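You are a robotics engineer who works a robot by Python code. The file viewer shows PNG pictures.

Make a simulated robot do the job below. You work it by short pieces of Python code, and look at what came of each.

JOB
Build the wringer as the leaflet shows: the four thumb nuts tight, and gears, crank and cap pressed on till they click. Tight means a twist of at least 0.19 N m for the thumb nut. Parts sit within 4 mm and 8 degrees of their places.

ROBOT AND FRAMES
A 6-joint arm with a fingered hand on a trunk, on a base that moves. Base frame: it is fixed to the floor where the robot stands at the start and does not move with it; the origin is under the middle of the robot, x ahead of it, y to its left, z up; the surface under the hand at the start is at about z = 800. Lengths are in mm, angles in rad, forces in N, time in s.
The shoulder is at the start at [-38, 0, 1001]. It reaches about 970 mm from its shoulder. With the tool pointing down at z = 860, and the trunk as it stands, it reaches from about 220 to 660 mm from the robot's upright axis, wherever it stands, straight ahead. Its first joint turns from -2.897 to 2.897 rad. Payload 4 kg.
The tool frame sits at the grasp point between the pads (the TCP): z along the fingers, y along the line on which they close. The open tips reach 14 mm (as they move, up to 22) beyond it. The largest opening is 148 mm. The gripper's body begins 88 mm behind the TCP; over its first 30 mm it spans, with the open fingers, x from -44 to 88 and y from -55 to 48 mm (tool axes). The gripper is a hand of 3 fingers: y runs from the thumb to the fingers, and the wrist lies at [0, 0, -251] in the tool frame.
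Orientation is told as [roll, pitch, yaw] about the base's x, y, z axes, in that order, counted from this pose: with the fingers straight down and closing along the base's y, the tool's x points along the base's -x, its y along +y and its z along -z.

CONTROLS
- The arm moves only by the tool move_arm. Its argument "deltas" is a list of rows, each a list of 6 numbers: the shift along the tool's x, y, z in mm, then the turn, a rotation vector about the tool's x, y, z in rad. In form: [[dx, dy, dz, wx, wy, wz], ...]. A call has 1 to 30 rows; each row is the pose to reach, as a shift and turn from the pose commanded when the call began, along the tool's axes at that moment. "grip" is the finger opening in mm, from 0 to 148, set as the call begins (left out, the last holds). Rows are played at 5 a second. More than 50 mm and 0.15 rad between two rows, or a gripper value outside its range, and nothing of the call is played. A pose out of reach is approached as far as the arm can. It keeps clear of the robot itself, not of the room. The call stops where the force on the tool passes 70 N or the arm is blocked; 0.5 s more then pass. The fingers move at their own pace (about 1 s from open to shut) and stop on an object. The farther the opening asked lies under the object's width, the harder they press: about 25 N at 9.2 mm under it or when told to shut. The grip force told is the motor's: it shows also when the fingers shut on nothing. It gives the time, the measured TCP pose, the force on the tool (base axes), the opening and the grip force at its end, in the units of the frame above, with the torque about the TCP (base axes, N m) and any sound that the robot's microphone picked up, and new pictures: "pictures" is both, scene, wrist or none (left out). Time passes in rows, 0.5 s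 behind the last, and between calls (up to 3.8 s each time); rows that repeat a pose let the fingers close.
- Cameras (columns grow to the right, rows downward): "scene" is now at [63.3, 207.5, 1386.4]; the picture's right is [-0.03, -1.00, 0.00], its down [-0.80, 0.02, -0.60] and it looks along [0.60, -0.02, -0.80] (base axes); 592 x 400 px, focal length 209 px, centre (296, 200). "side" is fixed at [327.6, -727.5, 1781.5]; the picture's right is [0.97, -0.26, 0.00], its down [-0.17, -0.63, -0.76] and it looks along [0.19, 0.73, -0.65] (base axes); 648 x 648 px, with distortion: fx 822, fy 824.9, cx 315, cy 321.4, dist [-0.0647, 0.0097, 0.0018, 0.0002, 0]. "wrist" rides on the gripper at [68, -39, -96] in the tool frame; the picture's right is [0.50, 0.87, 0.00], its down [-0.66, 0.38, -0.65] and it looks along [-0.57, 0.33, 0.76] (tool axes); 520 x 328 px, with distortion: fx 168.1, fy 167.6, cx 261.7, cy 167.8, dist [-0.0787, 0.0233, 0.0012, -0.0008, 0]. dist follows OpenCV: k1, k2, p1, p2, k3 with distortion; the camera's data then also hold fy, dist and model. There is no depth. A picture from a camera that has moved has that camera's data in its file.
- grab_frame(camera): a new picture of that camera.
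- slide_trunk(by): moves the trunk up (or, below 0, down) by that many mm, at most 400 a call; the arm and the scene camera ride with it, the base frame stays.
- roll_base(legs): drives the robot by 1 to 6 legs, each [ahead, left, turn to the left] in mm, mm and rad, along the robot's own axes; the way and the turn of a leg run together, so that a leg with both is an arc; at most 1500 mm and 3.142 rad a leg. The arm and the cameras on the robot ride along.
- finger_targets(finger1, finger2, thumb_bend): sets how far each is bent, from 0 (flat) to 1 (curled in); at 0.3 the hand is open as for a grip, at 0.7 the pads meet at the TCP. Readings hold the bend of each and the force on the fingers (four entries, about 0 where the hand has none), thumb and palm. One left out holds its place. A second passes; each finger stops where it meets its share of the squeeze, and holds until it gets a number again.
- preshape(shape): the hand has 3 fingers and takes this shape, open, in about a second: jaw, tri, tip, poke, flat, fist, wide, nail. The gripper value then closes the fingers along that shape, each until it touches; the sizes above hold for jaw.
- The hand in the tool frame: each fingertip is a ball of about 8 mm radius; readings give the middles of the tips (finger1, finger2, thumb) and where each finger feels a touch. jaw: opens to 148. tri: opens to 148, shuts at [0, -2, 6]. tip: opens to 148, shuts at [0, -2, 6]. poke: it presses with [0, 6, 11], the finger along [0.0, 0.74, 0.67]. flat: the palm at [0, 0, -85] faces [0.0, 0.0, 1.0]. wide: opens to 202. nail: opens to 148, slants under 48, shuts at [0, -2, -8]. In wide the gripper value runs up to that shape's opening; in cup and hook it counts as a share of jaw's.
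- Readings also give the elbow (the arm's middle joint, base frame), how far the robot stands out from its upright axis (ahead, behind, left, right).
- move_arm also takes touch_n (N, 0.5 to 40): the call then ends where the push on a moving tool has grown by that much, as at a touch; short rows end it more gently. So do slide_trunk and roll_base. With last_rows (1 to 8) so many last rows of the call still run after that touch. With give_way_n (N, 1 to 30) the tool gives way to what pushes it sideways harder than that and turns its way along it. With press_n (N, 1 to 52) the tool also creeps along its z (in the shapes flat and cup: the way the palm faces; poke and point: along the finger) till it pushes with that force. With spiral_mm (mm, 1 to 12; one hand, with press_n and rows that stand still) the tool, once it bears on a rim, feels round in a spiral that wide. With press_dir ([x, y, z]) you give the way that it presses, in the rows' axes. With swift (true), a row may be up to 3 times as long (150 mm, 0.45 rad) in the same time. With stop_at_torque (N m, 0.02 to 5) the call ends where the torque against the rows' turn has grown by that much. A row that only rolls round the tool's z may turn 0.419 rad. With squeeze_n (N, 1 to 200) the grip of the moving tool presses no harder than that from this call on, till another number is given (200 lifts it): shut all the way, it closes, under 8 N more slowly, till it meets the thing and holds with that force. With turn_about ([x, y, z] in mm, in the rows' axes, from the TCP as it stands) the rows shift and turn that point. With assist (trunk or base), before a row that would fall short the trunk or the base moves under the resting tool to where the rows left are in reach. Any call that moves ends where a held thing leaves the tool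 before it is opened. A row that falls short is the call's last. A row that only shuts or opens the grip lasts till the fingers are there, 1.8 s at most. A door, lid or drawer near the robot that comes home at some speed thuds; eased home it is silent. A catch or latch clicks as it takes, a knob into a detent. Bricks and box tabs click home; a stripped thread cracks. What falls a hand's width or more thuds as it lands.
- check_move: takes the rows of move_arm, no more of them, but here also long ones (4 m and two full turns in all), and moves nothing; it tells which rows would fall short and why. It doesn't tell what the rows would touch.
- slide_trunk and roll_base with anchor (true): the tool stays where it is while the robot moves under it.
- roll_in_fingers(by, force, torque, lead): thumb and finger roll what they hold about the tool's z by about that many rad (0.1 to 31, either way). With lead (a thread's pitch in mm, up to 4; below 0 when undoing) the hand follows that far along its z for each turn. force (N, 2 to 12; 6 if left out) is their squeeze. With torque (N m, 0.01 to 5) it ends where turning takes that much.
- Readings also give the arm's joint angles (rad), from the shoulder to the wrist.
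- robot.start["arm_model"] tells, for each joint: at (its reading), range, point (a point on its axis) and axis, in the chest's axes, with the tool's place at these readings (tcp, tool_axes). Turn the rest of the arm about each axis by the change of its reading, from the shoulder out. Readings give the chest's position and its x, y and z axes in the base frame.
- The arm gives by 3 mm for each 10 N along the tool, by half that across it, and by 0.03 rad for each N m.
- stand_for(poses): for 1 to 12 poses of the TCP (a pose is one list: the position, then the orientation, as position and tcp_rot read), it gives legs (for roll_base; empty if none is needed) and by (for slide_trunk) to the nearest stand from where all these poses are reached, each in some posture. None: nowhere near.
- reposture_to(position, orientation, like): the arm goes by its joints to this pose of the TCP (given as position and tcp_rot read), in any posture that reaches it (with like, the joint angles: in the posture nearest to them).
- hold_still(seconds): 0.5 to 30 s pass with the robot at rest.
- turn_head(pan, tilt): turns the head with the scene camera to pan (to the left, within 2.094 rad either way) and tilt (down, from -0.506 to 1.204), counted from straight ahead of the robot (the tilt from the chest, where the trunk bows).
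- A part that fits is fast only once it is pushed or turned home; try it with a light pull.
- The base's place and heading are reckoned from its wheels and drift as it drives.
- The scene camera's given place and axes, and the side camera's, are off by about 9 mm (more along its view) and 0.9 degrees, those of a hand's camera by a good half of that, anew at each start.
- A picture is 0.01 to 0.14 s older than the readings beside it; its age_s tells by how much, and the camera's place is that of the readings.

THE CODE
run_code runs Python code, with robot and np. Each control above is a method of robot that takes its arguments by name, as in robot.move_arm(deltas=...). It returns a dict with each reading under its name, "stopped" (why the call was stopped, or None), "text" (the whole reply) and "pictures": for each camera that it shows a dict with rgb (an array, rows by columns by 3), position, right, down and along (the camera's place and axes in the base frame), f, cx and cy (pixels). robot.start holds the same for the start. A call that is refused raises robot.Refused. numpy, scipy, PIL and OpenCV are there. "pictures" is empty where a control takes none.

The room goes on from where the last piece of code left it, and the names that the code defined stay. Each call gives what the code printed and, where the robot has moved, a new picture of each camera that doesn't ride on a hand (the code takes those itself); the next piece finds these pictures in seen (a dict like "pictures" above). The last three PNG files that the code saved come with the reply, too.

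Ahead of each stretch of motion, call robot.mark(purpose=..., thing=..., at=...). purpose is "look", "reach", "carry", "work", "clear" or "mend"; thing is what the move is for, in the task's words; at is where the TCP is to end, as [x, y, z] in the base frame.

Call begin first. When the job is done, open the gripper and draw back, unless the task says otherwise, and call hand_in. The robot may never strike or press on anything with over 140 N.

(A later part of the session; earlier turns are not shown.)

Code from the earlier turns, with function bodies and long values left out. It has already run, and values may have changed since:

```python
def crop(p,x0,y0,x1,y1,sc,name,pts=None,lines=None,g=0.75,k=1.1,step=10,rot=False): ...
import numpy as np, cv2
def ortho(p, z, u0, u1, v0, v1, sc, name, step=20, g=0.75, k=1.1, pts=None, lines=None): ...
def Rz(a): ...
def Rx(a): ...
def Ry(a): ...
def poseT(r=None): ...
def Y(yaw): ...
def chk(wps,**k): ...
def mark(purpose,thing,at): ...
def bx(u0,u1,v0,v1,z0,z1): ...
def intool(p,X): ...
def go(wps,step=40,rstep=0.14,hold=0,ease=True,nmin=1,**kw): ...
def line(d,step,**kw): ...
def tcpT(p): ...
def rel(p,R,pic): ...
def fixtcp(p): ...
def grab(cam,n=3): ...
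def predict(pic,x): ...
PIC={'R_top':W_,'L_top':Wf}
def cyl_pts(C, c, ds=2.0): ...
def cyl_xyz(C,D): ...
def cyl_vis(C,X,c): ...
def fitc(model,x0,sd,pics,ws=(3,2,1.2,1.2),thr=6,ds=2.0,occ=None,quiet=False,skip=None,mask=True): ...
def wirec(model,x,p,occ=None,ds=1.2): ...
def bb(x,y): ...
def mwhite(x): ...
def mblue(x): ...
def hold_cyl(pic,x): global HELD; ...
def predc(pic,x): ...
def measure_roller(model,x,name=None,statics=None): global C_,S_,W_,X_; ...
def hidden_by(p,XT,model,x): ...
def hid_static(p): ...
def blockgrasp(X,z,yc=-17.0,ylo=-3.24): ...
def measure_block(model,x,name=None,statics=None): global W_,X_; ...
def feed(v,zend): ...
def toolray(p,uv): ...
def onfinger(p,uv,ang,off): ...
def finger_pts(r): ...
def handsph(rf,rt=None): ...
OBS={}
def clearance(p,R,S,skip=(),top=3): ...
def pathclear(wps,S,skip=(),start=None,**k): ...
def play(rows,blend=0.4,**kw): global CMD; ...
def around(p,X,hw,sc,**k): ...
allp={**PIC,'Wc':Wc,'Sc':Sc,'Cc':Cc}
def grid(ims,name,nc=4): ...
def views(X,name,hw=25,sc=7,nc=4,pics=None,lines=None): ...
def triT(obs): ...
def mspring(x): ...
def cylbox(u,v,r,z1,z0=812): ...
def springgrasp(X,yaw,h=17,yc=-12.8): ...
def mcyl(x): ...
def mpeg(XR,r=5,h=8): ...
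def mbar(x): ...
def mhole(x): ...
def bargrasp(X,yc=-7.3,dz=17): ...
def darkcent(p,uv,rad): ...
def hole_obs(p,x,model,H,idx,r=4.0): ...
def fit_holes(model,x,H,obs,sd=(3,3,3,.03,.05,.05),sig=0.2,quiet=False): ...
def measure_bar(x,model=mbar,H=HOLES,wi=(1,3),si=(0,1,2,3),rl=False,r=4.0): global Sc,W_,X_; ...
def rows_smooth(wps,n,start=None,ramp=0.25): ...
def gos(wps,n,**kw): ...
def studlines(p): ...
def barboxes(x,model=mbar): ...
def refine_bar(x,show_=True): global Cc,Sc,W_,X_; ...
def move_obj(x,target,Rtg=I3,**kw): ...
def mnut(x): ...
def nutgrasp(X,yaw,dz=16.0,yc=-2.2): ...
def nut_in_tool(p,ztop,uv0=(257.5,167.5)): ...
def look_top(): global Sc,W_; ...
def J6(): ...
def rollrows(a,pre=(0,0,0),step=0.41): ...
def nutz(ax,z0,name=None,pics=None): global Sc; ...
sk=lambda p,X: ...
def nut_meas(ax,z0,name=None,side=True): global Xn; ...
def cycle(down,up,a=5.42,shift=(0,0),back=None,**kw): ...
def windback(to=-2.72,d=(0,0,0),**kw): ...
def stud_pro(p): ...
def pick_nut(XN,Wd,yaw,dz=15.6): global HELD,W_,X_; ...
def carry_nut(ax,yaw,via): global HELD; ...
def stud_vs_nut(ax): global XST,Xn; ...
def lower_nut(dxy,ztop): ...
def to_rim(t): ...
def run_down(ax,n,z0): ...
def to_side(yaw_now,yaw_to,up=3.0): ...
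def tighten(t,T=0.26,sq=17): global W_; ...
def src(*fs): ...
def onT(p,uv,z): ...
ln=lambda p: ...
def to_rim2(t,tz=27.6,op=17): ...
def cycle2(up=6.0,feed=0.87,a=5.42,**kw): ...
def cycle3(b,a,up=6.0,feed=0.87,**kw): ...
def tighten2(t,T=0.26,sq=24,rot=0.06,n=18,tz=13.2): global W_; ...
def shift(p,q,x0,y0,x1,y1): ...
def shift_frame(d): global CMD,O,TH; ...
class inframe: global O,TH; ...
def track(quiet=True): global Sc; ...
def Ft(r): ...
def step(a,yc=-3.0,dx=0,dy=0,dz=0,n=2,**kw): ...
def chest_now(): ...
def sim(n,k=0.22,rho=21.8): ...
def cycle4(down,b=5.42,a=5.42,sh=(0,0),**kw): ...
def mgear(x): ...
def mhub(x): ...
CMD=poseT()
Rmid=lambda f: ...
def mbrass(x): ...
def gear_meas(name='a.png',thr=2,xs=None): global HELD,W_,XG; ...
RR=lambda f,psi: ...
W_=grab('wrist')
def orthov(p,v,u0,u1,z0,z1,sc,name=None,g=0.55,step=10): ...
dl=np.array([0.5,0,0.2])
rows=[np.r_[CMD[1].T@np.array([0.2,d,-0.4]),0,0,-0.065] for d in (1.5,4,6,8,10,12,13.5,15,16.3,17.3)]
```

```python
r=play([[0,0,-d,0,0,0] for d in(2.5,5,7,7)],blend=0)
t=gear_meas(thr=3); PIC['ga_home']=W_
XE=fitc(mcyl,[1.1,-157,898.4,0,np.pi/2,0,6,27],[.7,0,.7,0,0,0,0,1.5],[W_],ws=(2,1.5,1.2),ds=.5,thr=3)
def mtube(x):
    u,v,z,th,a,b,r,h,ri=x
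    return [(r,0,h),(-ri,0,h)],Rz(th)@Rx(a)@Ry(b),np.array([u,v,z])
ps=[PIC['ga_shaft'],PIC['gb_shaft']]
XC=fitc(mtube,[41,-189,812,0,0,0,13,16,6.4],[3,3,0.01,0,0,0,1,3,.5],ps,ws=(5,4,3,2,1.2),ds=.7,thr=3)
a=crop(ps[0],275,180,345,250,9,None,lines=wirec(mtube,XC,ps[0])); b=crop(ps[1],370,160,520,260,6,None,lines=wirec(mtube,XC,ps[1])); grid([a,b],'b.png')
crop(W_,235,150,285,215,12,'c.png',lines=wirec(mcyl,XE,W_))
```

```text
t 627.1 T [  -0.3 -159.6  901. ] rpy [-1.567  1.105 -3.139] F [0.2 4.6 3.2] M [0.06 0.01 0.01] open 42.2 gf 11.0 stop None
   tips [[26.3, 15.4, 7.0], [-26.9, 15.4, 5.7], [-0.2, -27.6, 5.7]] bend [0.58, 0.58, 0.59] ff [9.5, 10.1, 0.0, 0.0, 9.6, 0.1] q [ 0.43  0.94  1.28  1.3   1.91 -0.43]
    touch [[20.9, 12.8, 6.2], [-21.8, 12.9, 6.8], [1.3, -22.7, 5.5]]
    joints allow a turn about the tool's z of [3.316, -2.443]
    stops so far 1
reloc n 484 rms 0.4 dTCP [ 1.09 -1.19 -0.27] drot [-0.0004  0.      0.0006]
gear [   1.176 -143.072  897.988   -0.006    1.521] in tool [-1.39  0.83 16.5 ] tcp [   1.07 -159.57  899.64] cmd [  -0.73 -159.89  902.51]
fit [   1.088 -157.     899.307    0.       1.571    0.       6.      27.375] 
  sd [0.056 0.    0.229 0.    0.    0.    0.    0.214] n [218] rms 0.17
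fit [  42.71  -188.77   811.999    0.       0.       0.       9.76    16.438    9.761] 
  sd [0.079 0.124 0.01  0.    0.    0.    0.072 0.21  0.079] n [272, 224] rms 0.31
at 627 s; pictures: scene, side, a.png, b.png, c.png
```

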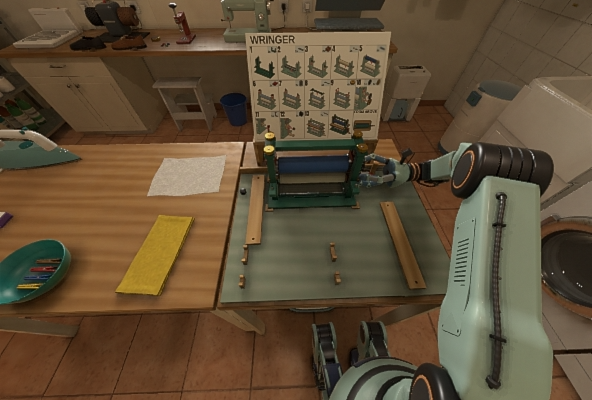

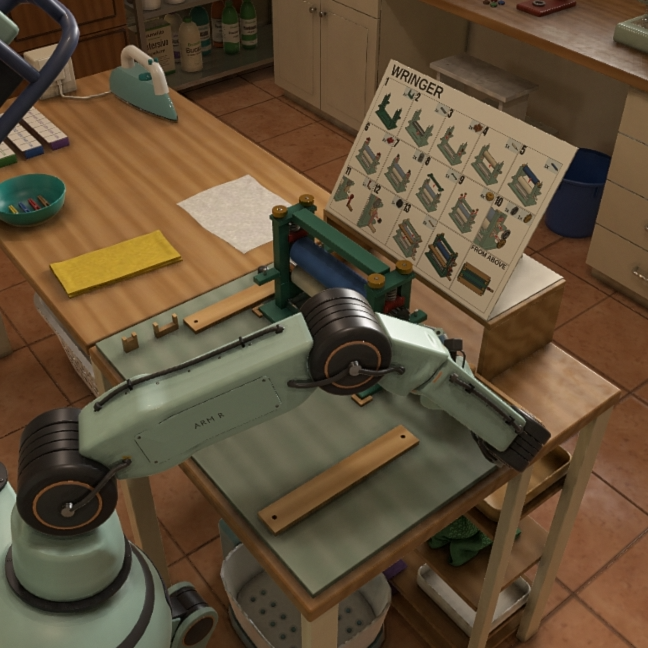

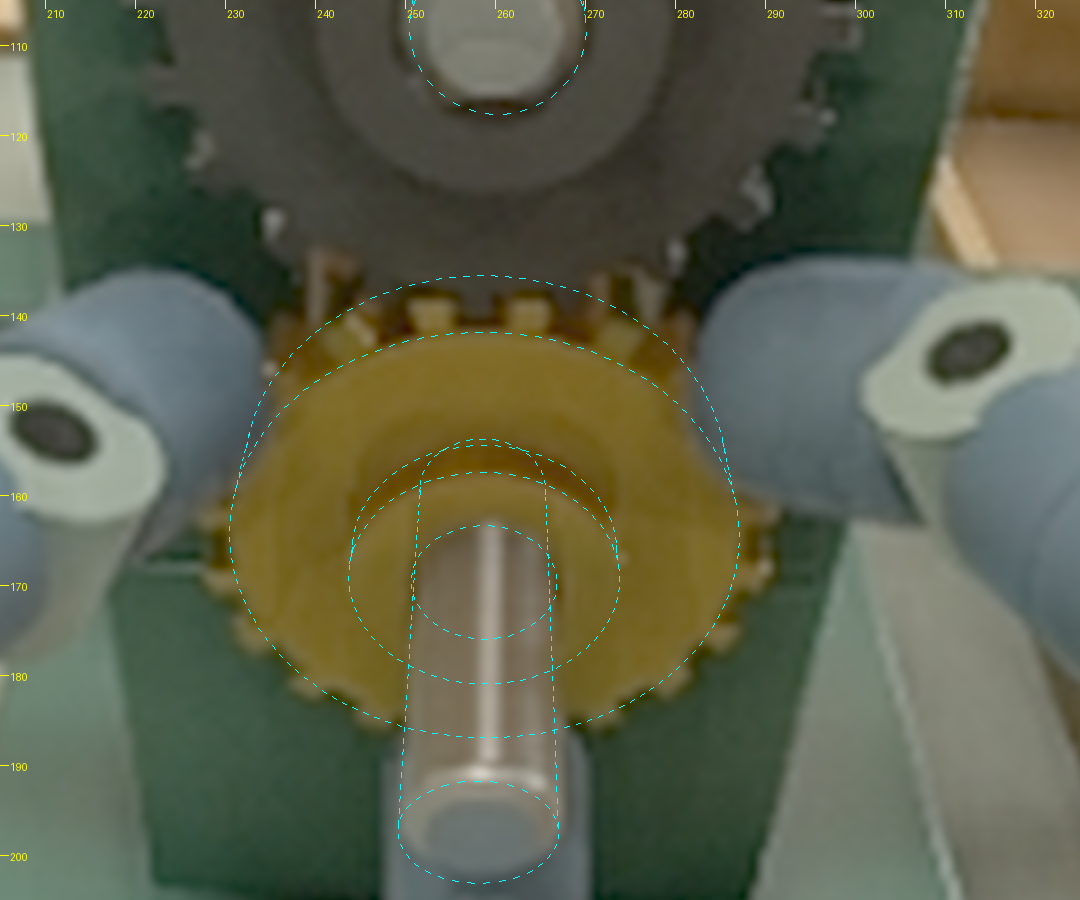

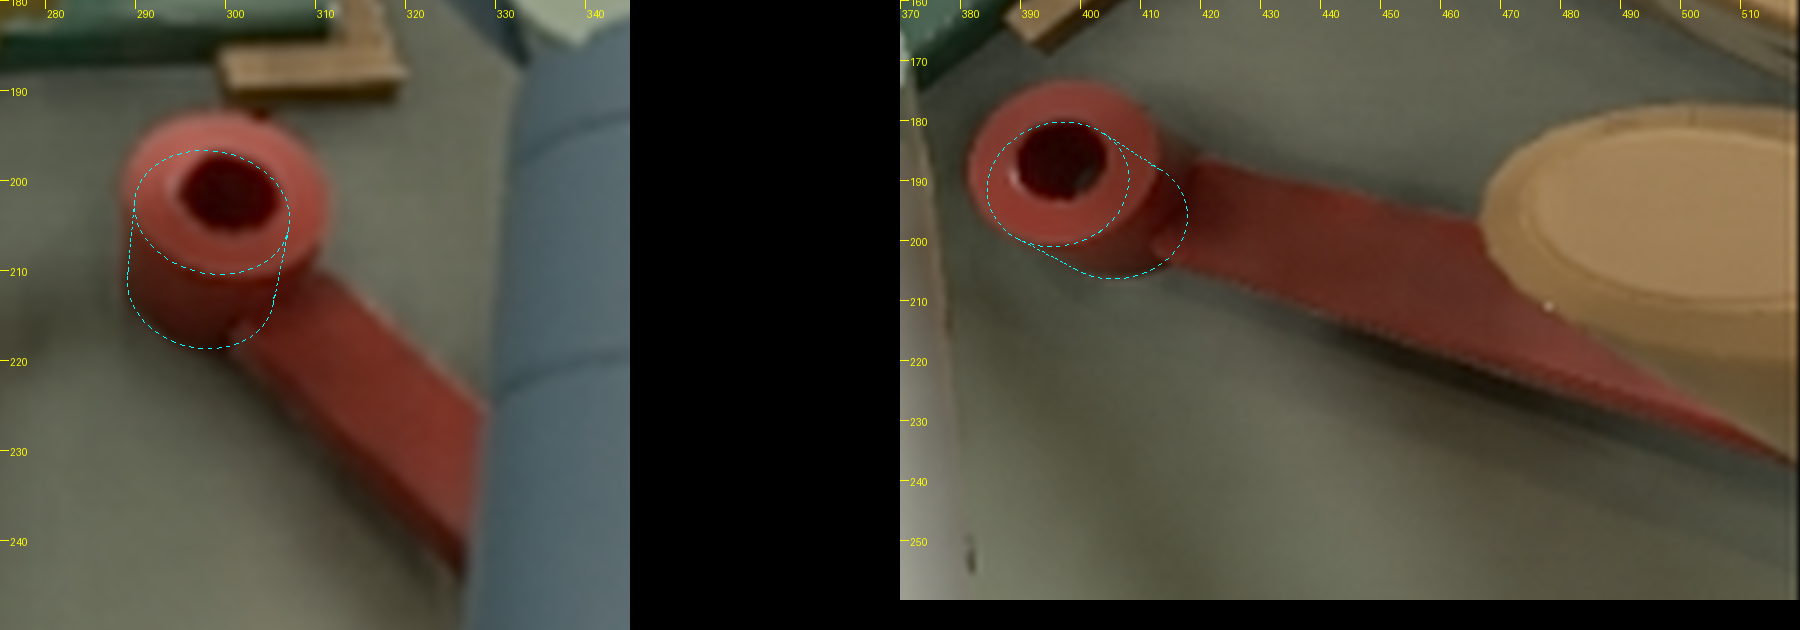

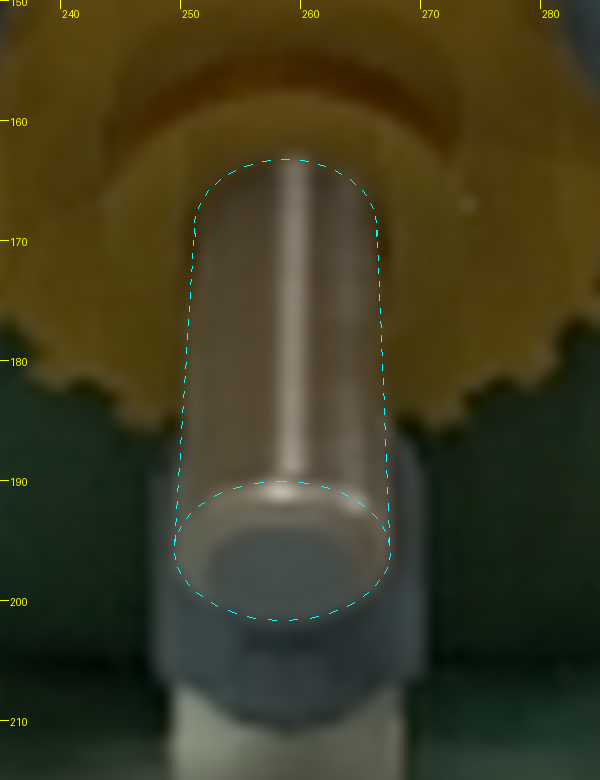

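```python
allp['ga_shaft']=ps[0]; allp['gb_shaft']=ps[1]; allp['side_shafts']=PIC['side_shafts']; allp['ga_hover']=PIC['ga_hover']
H=triT([('ga_shaft',(300.1,201.3)),('gb_shaft',(397.2,186.8))])
XC=fitc(mtube,[H[0],H[1],812,0,0,0,13,H[2]-812,6.4],[1,1,0.01,0,0,0,.6,1,.3],ps,ws=(2,1.5,1.2),ds=.7,thr=3)
Sx=PIC['side_shafts']
a=crop(Sx,410,355,490,410,11,None,lines=wirec(mtube,XC,Sx)); b=crop(PIC['ga_hover'],170,0,320,75,6,None); grid([a,b],'a.png',1)
print(onT(PIC['ga_hover'],(273.3,35.8),875),onT(PIC['ga_hover'],(273.3,35.8),865))
T_=triT([('ga_hover',(273.5,35.5)),('gb_shaft',(503,195.5))])
ortho(PIC['gb_shaft'],819,20,100,-270,-170,8,'b.png')
```

```text
[  45.4 -185.6  827.2] [[0.1, 0.4], [-0.2, -0.2]]
fit [  45.186 -186.322  811.999    0.       0.       0.      12.89    16.975    6.382] 
  sd [0.053 0.121 0.01  0.    0.    0.    0.049 0.188 0.07 ] n [276, 251] rms 0.14
[  82.78096788 -240.96552806  875.        ] [  83.26214583 -241.42544154  865.        ]
[  82.8 -241.   871.7] [[-0.5, 0.2], [0.2, -0.4]]
at 627 s; pictures: a.png, b.png
```

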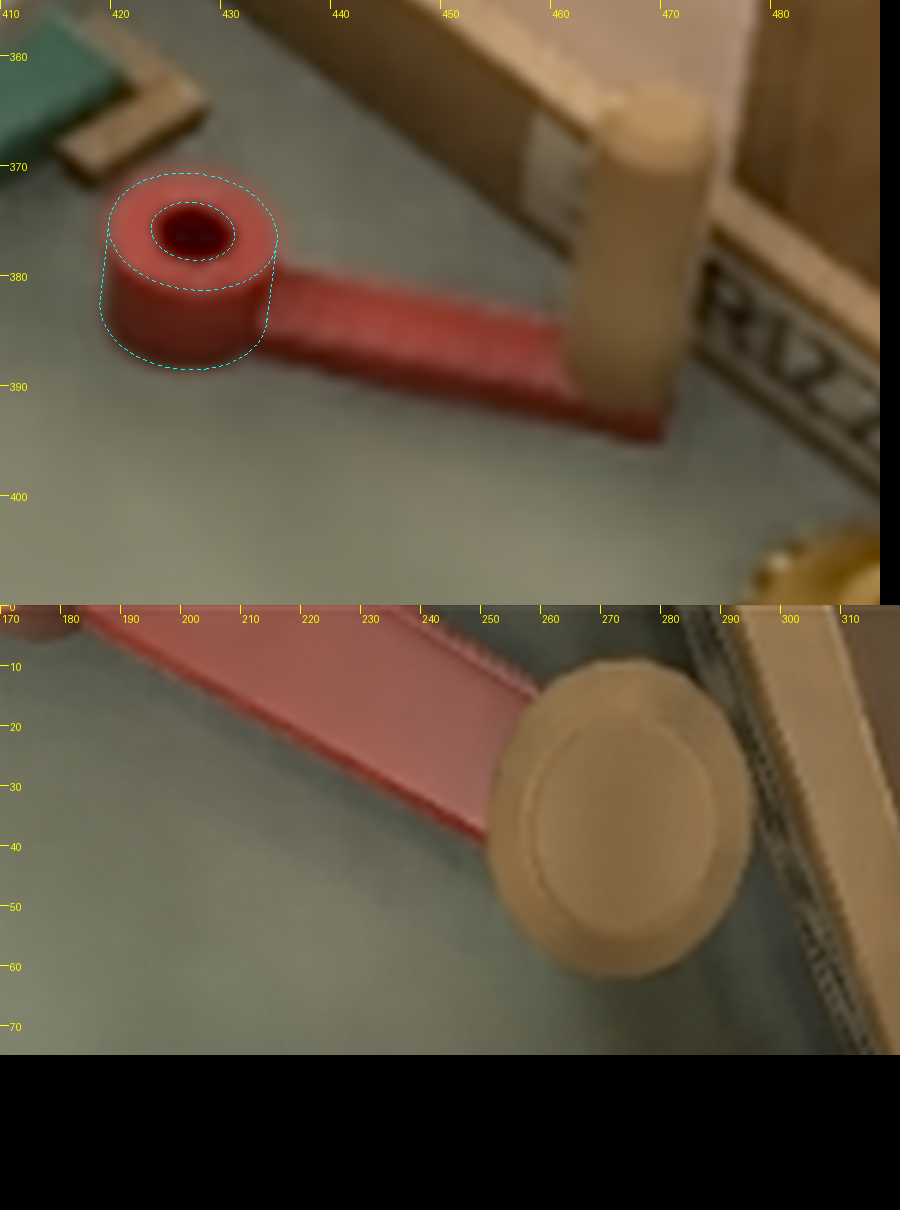

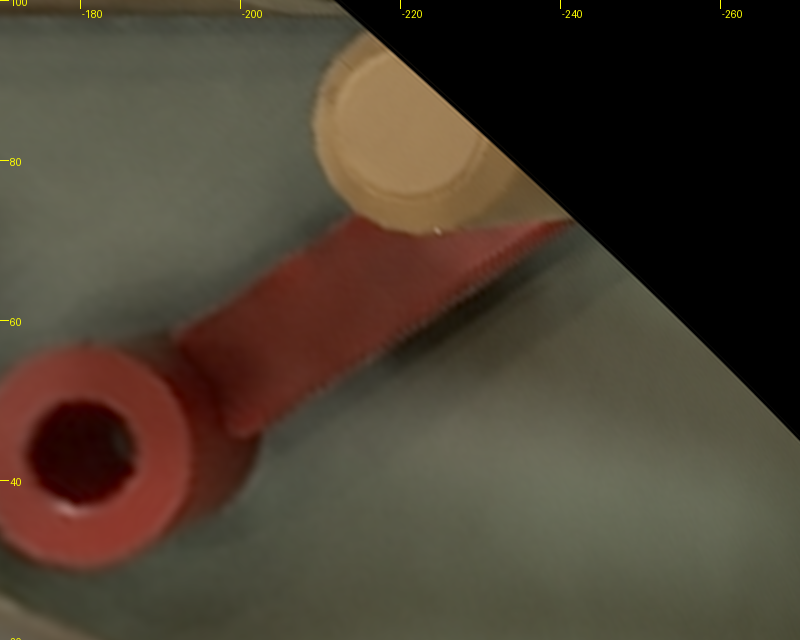

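```python
OBS['gearL']=np.array(bx(-24,25,-157,-142.5,874,923)); OBS['shaftL']=np.array(bx(-5,7,-186,-157,893,905))
OBS['handle']=cylbox(82.9,-241,10,873); OBS['crank']=np.array(bx(38,92,-250,-180,812,820)); OBS['hub']=cylbox(45.2,-186.2,13,829)
HB=np.array([45.2,-186.2,828.5])
for op,yaw in[(66,0),(74,0),(84,0),(74,0.15),(74,0.3),(84,0.3),(74,-0.15)]:
    r_=op/2+8; pt=np.array([-0.866*r_,0.5*r_,11.5]); Rg=Y(yaw); pg=HB-Rg@pt
    print(op,yaw,pg.round(1),clearance(pg,Rg,handsph(r_),('hub','mat','crank'),4))
H2=np.array([17,-227,812])
for yaw in(0.2,0.3,0.4): print(yaw,clearance(H2+[0,0,17],Y(yaw),handsph(27),('hub','mat','crank'),4))
```

```text
66 0 [   9.7 -206.7  840. ] [(-0.3, 'gearU', [0.0, 38.0, -97.0]), (1.3, 'shaftU', [0.0, 38.0, -115.0]), (6.2, 'gearL', [0.0, 38.0, -97.0]), (15.9, 'shaftL', [40.0, 23.0, -75.0])]
74 0 [   6.2 -208.7  840. ] [(1.7, 'gearU', [0.0, 38.0, -97.0]), (2.7, 'shaftU', [0.0, 38.0, -115.0]), (7.6, 'gearL', [0.0, 38.0, -97.0]), (19.7, 'shaftL', [37.0, 21.0, -83.0])]
84 0 [   1.9 -211.2  840. ] [(4.2, 'gearU', [0.0, 38.0, -97.0]), (5.2, 'shaftU', [0.0, 38.0, -115.0]), (9.4, 'gearL', [0.0, 38.0, -97.0]), (20.0, 'shaftL', [0.0, 38.0, -97.0])]
74 0.15 [  10.  -214.3  840. ] [(7.7, 'gearU', [0.0, 38.0, -97.0]), (8.7, 'shaftU', [0.0, 38.0, -115.0]), (12.2, 'gearL', [0.0, 38.0, -97.0]), (20.0, 'shaftL', [0.0, 38.0, -97.0])]
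74 0.3 [  14.6 -219.2  840. ] [(13.2, 'gearU', [-19.0, 33.0, -97.0]), (14.9, 'shaftU', [0.0, 38.0, -115.0]), (16.8, 'gearL', [-19.0, 33.0, -97.0]), (20.0, 'shaftL', [0.0, 38.0, -97.0])]
84 0.3 [  11.2 -222.9  840. ] [(16.8, 'gearU', [-19.0, 33.0, -97.0]), (18.6, 'shaftU', [0.0, 38.0, -115.0]), (20.0, 'gearL', [-19.0, 33.0, -97.0]), (20.0, 'shaftL', [0.0, 38.0, -97.0])]
74 -0.15 [   3.3 -202.6  840. ] [(-3.9, 'gearU', [0.0, 38.0, -97.0]), (-2.4, 'shaftU', [0.0, 38.0, -115.0]), (4.1, 'gearL', [0.0, 38.0, -97.0]), (15.3, 'top1', [0.0, 0.0, -170.0])]
0.2 [(9.5, 'shaftL', [0.0, 38.0, -97.0]), (20.8, 'gearU', [0.0, 38.0, -97.0]), (20.9, 'gearL', [0.0, 38.0, -97.0]), (21.9, 'shaftU', [0.0, 38.0, -115.0])]
0.3 [(9.5, 'shaftL', [0.0, 38.0, -97.0]), (21.0, 'gearU', [-19.0, 33.0, -97.0]), (21.1, 'gearL', [-19.0, 33.0, -97.0]), (22.7, 'shaftU', [0.0, 38.0, -115.0])]
0.4 [(9.8, 'shaftL', [0.0, 38.0, -97.0]), (20.3, 'gearU', [-19.0, 33.0, -97.0]), (20.4, 'gearL', [-19.0, 33.0, -97.0]), (24.0, 'shaftU', [0.0, 38.0, -115.0])]
at 627 s; pictures: none, as the robot has not moved
```

```python
r_=45; pt=np.array([-0.866*r_,0.5*r_,11.5]); Rg=Y(0.3); pg=HB-Rg@pt
p0,R_0=CMD
wps=[(p0+[0,-34,1],R_0),([-6,-232,912],Rz(-0.04)@RR(0.8,-1.6)),([-8,-248,905],RR(0.4,-0.7)),([8,-232,884],RR(0.08,0.1)),(pg+[0,0,21],Rg)]
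print(pathclear(wps,handsph(45),skip=('gearL',),step=30,rstep=0.135)); chk(wps,step=30,rstep=0.135,start=CMD)
res=pathclear(wps[1:],handsph(45),step=30,rstep=0.135,start=wps[0]); print(res)
if res[1][0][0]>5:
    mark('clear','gold gear',p0+[0,-34,1])
    r=play([[0,0,2.5,0,0,0]],grip=74,blend=0)
    mark('reach','crank',pg)
    r=go(wps,step=30,rstep=0.135)
    W_=grab('wrist'); PIC['cr_hover']=W_
    crop(W_,0,0,520,328,2,'a.png')
```

```text
(23, [(10.9, 'gearU', [-1.0, -178.0, 903.0]), (13.2, 'gearU', [15.0, -219.0, 861.0]), (17.6, 'mat', [-1.0, -200.0, 904.0])], (13.2, 'gearU', [15.0, -219.0, 861.0]))
23 every row is in reach
fingertips at the last pose, as now bent (base frame): [[721.0, 142.0, 853.0], [760.0, 177.0, 853.0], [768.0, 126.0, 853.0]]
(22, [(13.2, 'gearU', [15.0, -219.0, 861.0]), (19.0, 'gearU', [13.0, -222.0, 867.0]), (19.1, 'mat', [-2.0, -200.0, 905.0])], (13.2, 'gearU', [15.0, -219.0, 861.0]))
t 627.8 T [  -1.1 -159.7  900.5] rpy [-1.563  1.105 -3.139] F [ 0.2 -0.4 -0.3] M [-0.    0.02 -0.01] open 48.7 gf 0.0 stop None
   tips [[28.8, 17.0, 5.8], [-30.3, 18.2, 6.4], [0.1, -33.3, 6.2]] bend [0.56, 0.56, 0.57] ff [0.0, 0.0, 0.0, 0.0, 0.0, 0.1] q [ 0.43  0.94  1.28  1.3   1.9  -0.43]
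    joints allow a turn about the tool's z of [3.316, -2.443]
    stops so far 1
t 633.4 T [  15.6 -220.4  860. ] rpy [ 0.001 -0.003  0.304] F [0.4 0.1 0.6] M [0.02 0.01 0.02] open 73.9 gf 0.1 stop None
   tips [[38.6, 21.4, 6.3], [-39.5, 23.7, 6.3], [-0.6, -44.5, 6.2]] bend [0.5, 0.5, 0.5] ff [0.0, 0.0, 0.1, 0.1, 0.1, 0.0] q [ 0.13  0.49  1.45  0.03  1.   -2.02]
    joints allow a turn about the tool's z of [4.887, -0.873]
    stops so far 1
at 633 s; pictures: scene, side, a.png
```

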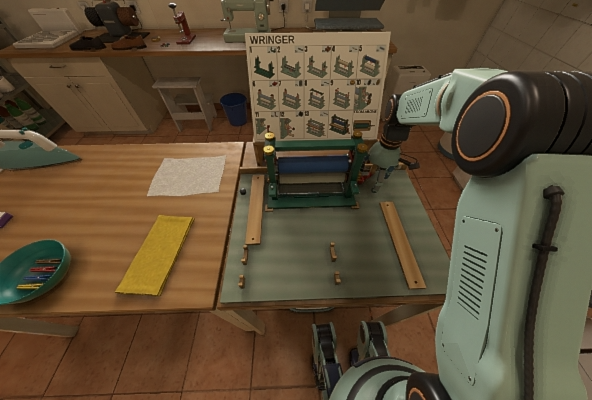

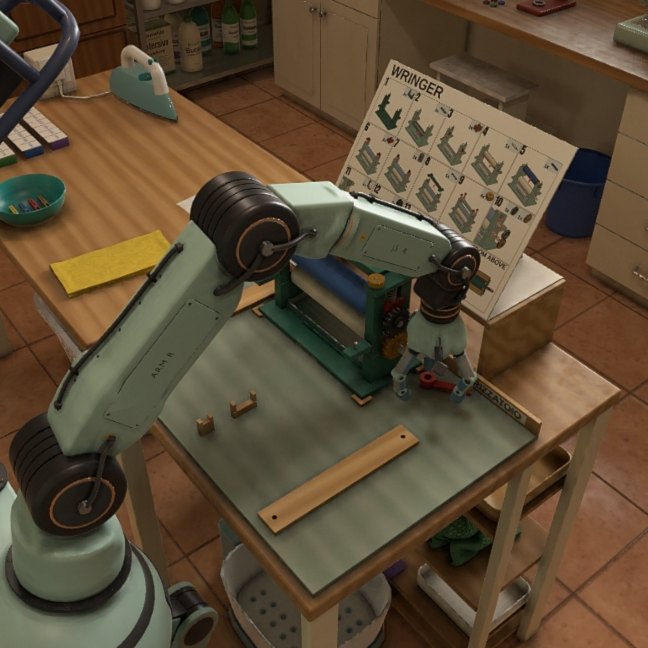

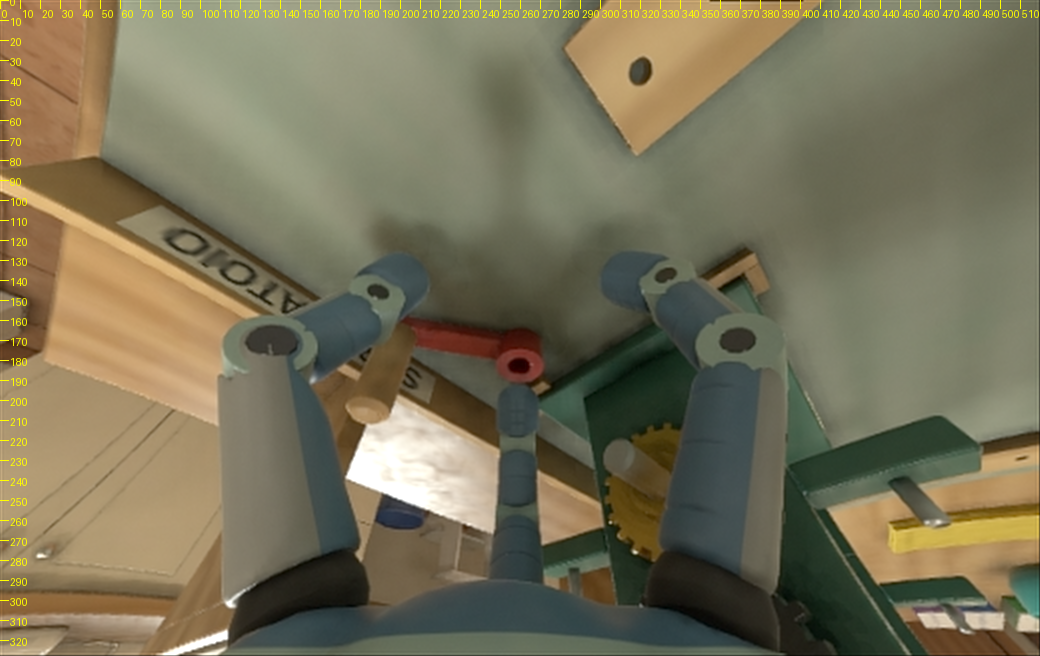

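```python
HUB=[12.9,16.3,6.4]
XC=fitc(mtube,[45.2,-186.2,812,0,0,0,*HUB],[3,3,0.01,0,0,0,0,0,0],[W_],ws=(4,3,2,1.2),ds=.7,thr=3)
t=intool(W_,XC[:3]+[0,0,16.3]); print(t)
a=crop(W_,215,145,305,225,8,None,lines=wirec(mtube,XC,W_))
dx,dy=t[0]+39.3,t[1]-23.0; D=t[2]-11.0
if np.hypot(dx,dy)<5:
    r=play([[dx*.6,dy*.6,6,0,0,0]]+[[dx,dy,d,0,0,0] for d in (12,D-5,D-3,D-1.5,D,D+1.5,D+3)],touch_n=3.5,blend=0)
W_=grab('wrist'); grid([a,crop(W_,215,155,305,235,8,None)],'a.png')
```

```text
fit [  42.135 -187.633  812.       0.       0.       0.      12.9     16.3      6.4  ] 
  sd [0.115 0.112 0.01  0.    0.    0.    0.    0.    0.   ] n [256] rms 0.16
[-38.37051069  22.1804765   30.33554935]
t 635.8 T [  15.1 -220.3  840.4] rpy [ 0.003 -0.003  0.304] F [-0.6  0.2  1.6] M [ 0.06 -0.05  0.02] open 73.8 gf 0.0 stop stopped in row 8: the force on the tool changed by as much as was asked; the commanded pose now lies on the row's line, as far along as the tool got
   tips [[38.6, 21.4, 6.3], [-39.0, 22.6, 6.3], [-0.6, -44.5, 6.2]] bend [0.5, 0.5, 0.5] ff [0.1, 1.9, 0.1, 0.0, 0.0, 0.0] q [ 0.13  0.52  1.47  0.04  0.96 -2.02]
    touch [None, [-43.2, 20.0, 10.6], None]
    joints allow a turn about the tool's z of [4.887, -0.873]
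    stops so far 1
    stopped in row 8 the force on the tool changed by as much as was asked; the commanded pose now lies on the row's line, as far along as the tool got
at 636 s; pictures: scene, side, a.png
```

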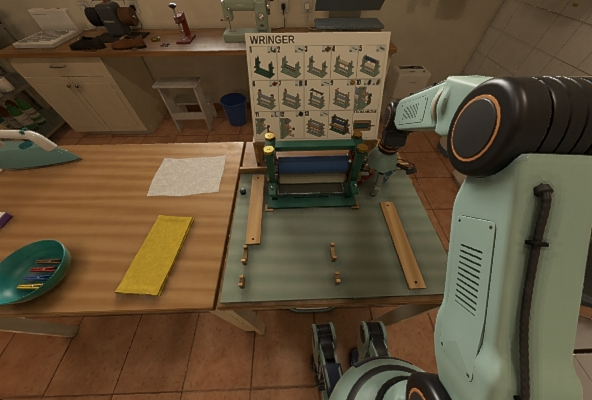

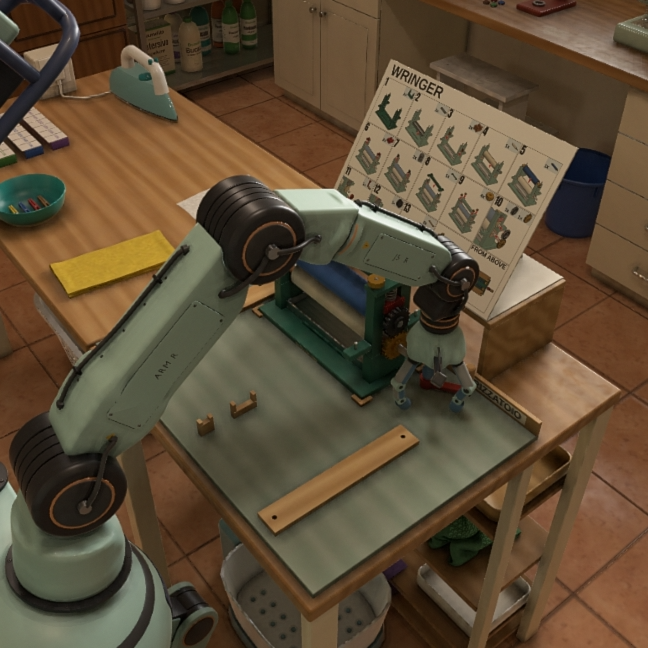

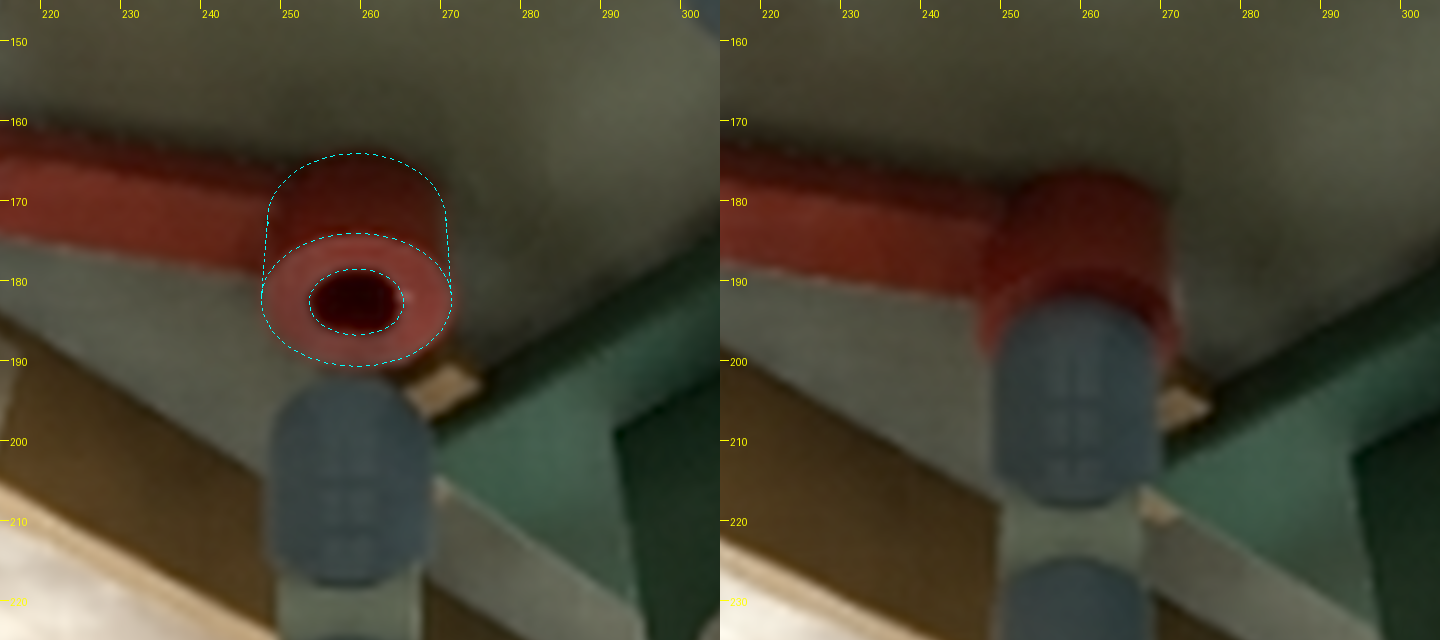

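```python
piv=np.array([82.9,-241]); a0=np.arctan2(-186.2+241,45.2-82.9)
fr=[0,0.04,0.12,0.24,0.38,0.52,0.66,0.8,0.92,1]
pts=[piv+(66.5+1.5*f)*np.array([np.cos(a0+0.76*f),np.sin(a0+0.76*f)]) for f in fr]; print(pts[-1])
mark('work','crank',CMD[0]+np.r_[pts[-1]-pts[0],0])
r=play([np.r_[CMD[1].T@np.r_[q-pts[0],-1.0],0,0,0] for q in pts],blend=0)
W_=grab('wrist'); Sc=grab('side'); crop(W_,150,130,330,250,6,'a.png')
```

```text
[  16.36847971 -226.94450971]
t 638.1 T [ -13.5 -260.4  841.2] rpy [ 0.006 -0.014  0.304] F [1.5 4.7 5.7] M [ 0.23 -0.3   0.1 ] open 74.4 gf 0.1 stop None
   tips [[38.6, 21.4, 6.3], [-38.6, 23.4, 6.8], [-0.6, -44.5, 6.2]] bend [0.5, 0.49, 0.5] ff [0.0, 16.0, 0.0, 0.0, 0.0, 0.0] q [ 0.22  0.46  1.58  0.07  0.9  -2.13]
    touch [None, [-43.4, 23.6, 11.9], None]
    joints allow a turn about the tool's z of [5.061, -0.873]
    stops so far 1
at 638 s; pictures: scene, side, a.png
```

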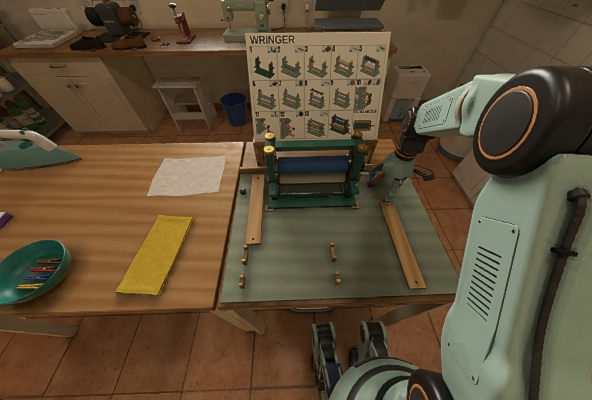

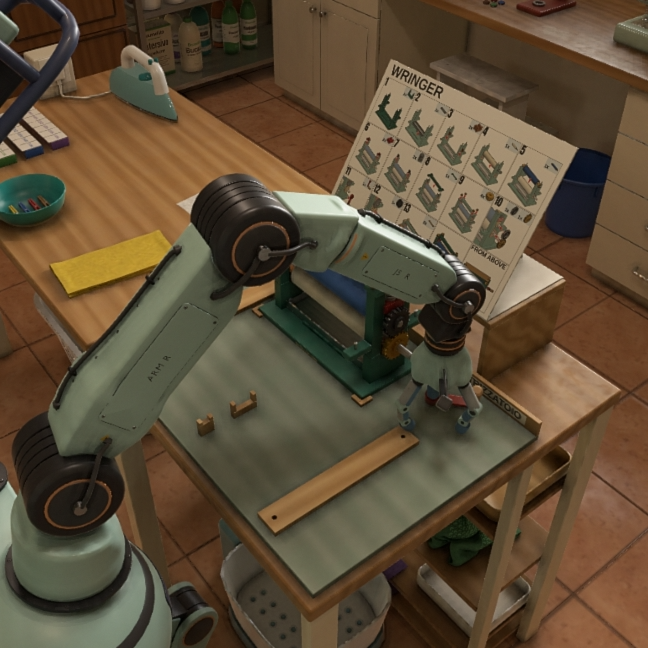

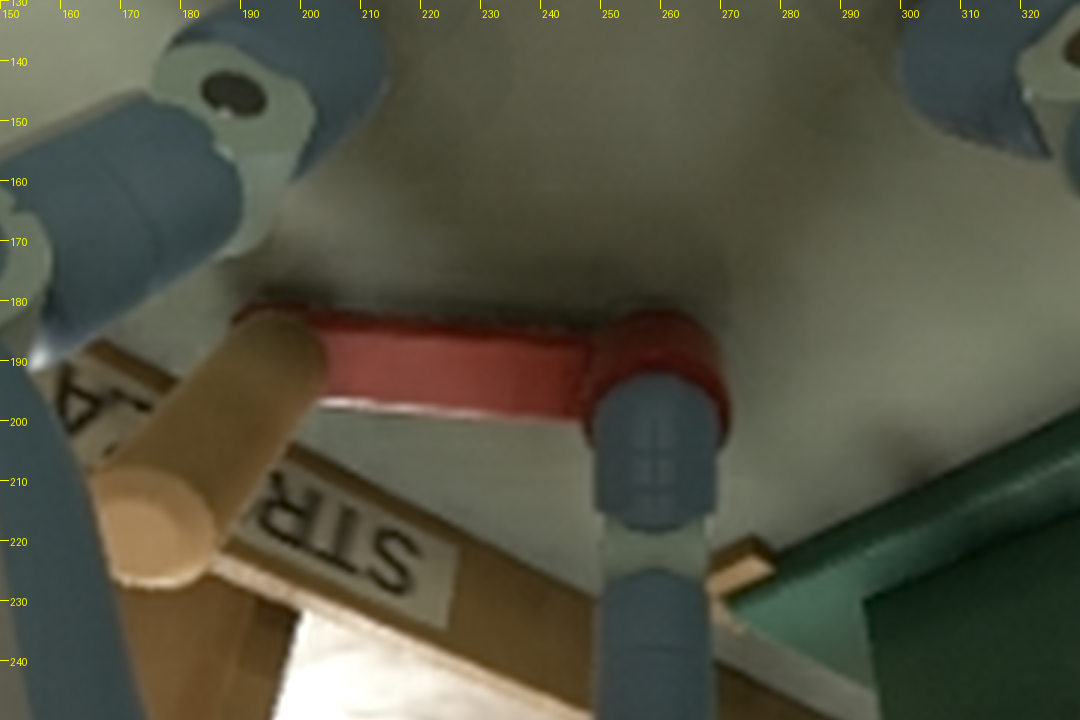

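```python
def mcrank(x):
    u,v,z,th,a,b=x[:6]
    return [(HUB[0],0,HUB[1]),(-HUB[2],0,HUB[1])],Rz(th)@Rx(a)@Ry(b),np.array([u,v,z])
CL=66.5
def mhandle(x):
    u,v,z,th,a,b=x[:6]; R=Rz(th)@Rx(a)@Ry(b)
    return [(9,7,57.5)],R,np.array([u,v,z])+R@[CL,0,0]
p,Rt=tcpT(W_); tip=p+Rt@np.array([-38.6,23.4,6.8]); print('tip',tip)
for nm,uv,z in[('handle top',(175.5,217.5),870),('handle top',(175.5,217.5),866),('handle foot',(195,189),820),('arm near corner',(189,183),813),('hub foot',(259,181.5),812)]: print(nm,z,onT(W_,uv,z).round(1))
d=np.array([12,-21,0.])+np.array([3.2,2.7,0])
mark('mend','crank',CMD[0]+d)
fr=[0.1,0.25,0.45,0.65,0.85,1]
r=play([np.r_[CMD[1].T@(np.array([12,-21,0.])*f+np.array([3.2,2.7,0.8])*min(1,2.2*f)),0,0,0] for f in fr],blend=0)
W_=grab('wrist'); crop(W_,150,130,330,250,6,'a.png')
```

```text
tip [  15.3150121  -227.61518447  834.83147946]
handle top 870 [  44.6 -288.8  870. ]
handle top 866 [  51.8 -286.7  866. ]
handle foot 820 [  66.1 -275.   820. ]
arm near corner 813 [  70.8 -281.9  813. ]
hub foot 812 [  14.2 -231.1  812. ]
t 639.8 T [   0.8 -281.   840.1] rpy [ 0.002 -0.003  0.304] F [-1.1  0.4  0.7] M [0.04 0.01 0.02] open 73.9 gf 0.0 stop None
   tips [[38.6, 21.4, 6.3], [-39.2, 21.7, 6.6], [-0.6, -44.5, 6.2]] bend [0.5, 0.5, 0.5] ff [0.0, 1.2, 0.0, 0.0, 0.1, 0.0] q [ 0.24  0.51  1.49  0.06  0.95 -2.15]
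    touch [None, [-41.8, 19.4, 10.7], None]
    joints allow a turn about the tool's z of [5.061, -0.873]
    stops so far 1
at 640 s; pictures: scene, side, a.png
```

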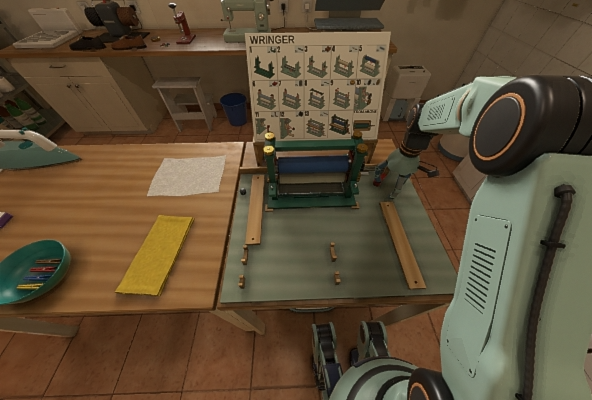

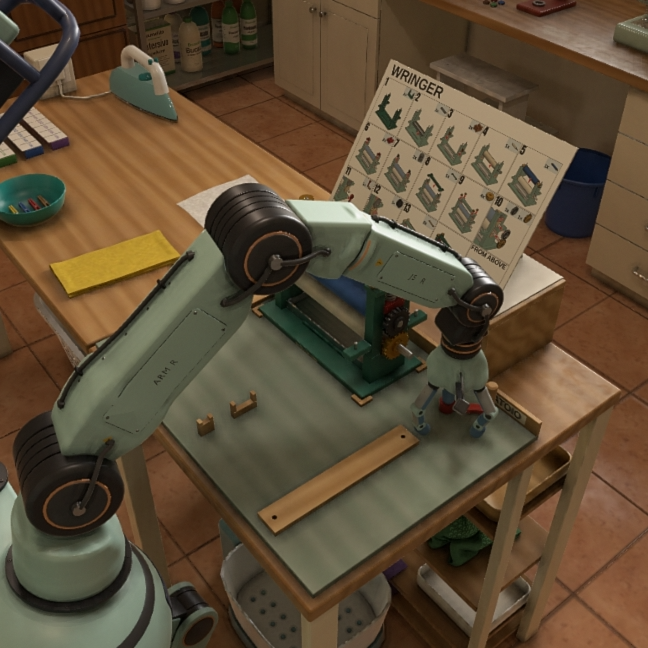

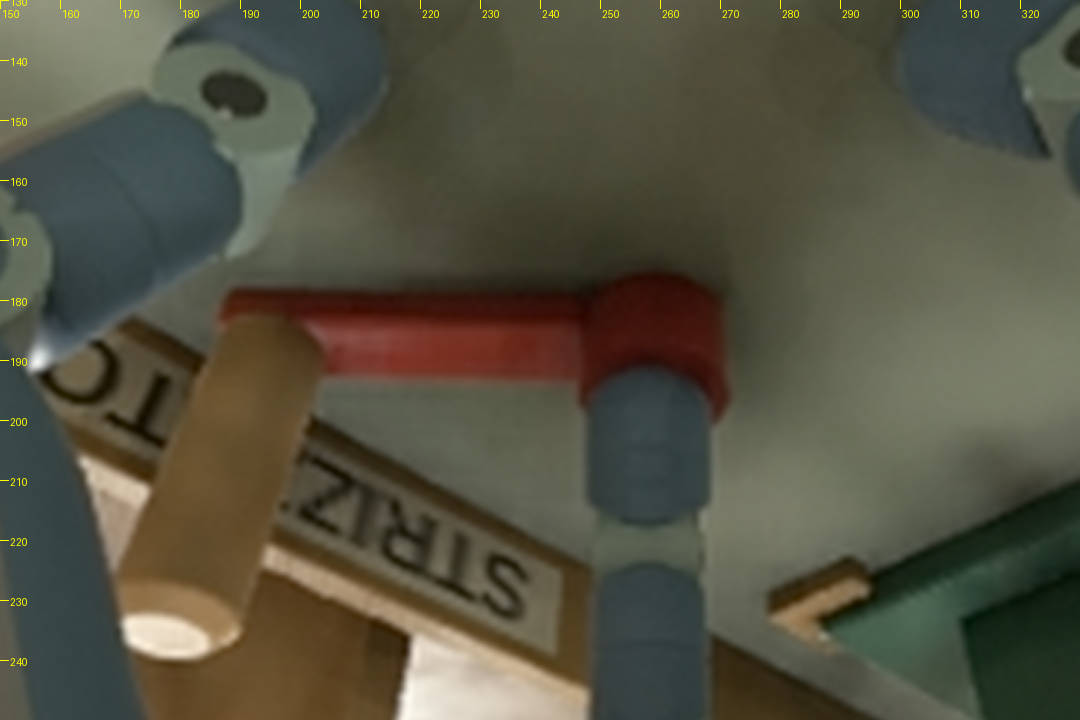

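```python
p,Rt=tcpT(W_); tip=p+Rt@np.array([-39.2,21.7,6.6])
XC=fitc(mtube,[tip[0],tip[1],812,0,0,0,*HUB],[3,3,0.01,0,0,0,0,0,0],[W_],ws=(3,2,1.2),ds=.7,thr=3)
hx=onT(W_,(194,188.5),819); th=np.arctan2(hx[1]-XC[1],hx[0]-XC[0]); print(tip,hx,th)
e1=onT(W_,(190,178.2),812); e2=onT(W_,(245,179.3),812); th=np.arctan2(e1[1]-e2[1],e1[0]-e2[0]); print('edge dir',th)
hp=XC[:2]+CL*np.array([np.cos(th),np.sin(th)]); print('handle',hp)
OBS['handle']=cylbox(*hp,10,873); OBS.pop('crank'); OBS['hub']=cylbox(*XC[:2],13,829)
yaw=th+np.pi/6; Rg=Y(yaw); pg=np.r_[XC[:2],828.5]; print(yaw,clearance(pg,Rg,handsph(28),('hub','mat'),4))
Wd=W_
wps=[(CMD[0]+[0.5,0.5,11],CMD[1]),rel(pg+[-9,-10,24],Y(yaw+0.15),Wd),rel(pg+[0,0,21],Rg,Wd)]
print(pathclear(wps,handsph(40),skip=('mat',),step=14))
mark('reach','crank',pg)
r=line((0.5,0.5,10),5,blend=0)
r=go(wps[1:],step=14,blend=0,grip=40)
W_=grab('wrist'); Wd=W_; PIC['cr_hover2']=W_
XC=fitc(mtube,XC,[3,3,0.01,0,0,0,0,0,0],[W_],ws=(4,3,2,1.2),ds=.7,thr=3); print(intool(W_,XC[:3]),poseT()[0])
crop(W_,150,100,330,250,6,'a.png',lines=wirec(mtube,XC,W_)+wirec(mhandle,[*XC[:3],th,0,0],W_))
```

```text
fit [  26.989 -248.421  812.       0.       0.       0.      12.9     16.3      6.4  ] 
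  sd [0.158 0.176 0.01  0.    0.    0.    0.    0.    0.   ] n [189] rms 0.16
[  27.30985399 -248.15840055  834.2341978 ] [  76.56611103 -295.53313231  819.        ] -0.7599172746756842
edge dir -0.7843985470793582
handle [  74.05896178 -295.39623412]
-0.2607997714810594 [(16.8, 'shaftL', [44.0, 25.0, -57.0]), (17.7, 'wall', [-42.0, 24.0, -26.0]), (38.1, 'handle', [-24.0, 14.0, 6.0]), (40.8, 'gearL', [49.0, 28.0, -40.0])]
(7, [(4.9, 'hub', [2.0, -279.0, 848.0]), (7.4, 'shaftL', [32.0, -247.0, 849.0]), (8.2, 'hub', [4.0, -277.0, 852.0])], (7.4, 'shaftL', [32.0, -247.0, 849.0]))
t 640.9 T [   0.5 -281.   849. ] rpy [ 0.002 -0.002  0.299] F [0.8 0.1 0.5] M [ 0.01 -0.   -0.01] open 74.5 gf 0.2 stop None
   tips [[38.6, 21.4, 6.3], [-40.2, 23.1, 6.3], [-0.6, -44.5, 6.2]] bend [0.5, 0.5, 0.5] ff [0.0, 0.0, 0.0, 0.0, 0.0, 0.0] q [ 0.24  0.5   1.48  0.06  0.97 -2.14]
    joints allow a turn about the tool's z of [5.061, -0.873]
    stops so far 1
t 642.4 T [  31.2 -248.9  846.5] rpy [ 0.002  0.002 -0.257] F [ 0.2 -0.4 -0.2] M [-0.02 -0.03 -0.01] open 39.7 gf 0.0 stop None
   tips [[24.1, 14.3, 6.5], [-23.7, 13.7, 6.4], [-0.2, -27.4, 6.0]] bend [0.59, 0.59, 0.59] ff [0.1, 0.1, 0.0, 0.0, 0.1, 0.0] q [ 0.18  0.56  1.37  0.04  1.02 -1.5 ]
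    joints allow a turn about the tool's z of [4.363, -1.396]
    stops so far 1
fit [  28.624 -246.897  812.       0.       0.       0.      12.9     16.3      6.4  ] 
  sd [0.086 0.067 0.01  0.    0.    0.    0.    0.    0.   ] n [274] rms 0.16
[ 0.20508218  0.8251624  34.78634804] [  31.18516291 -248.87915816  846.5       ]
at 642 s; pictures: scene, side, a.png
```

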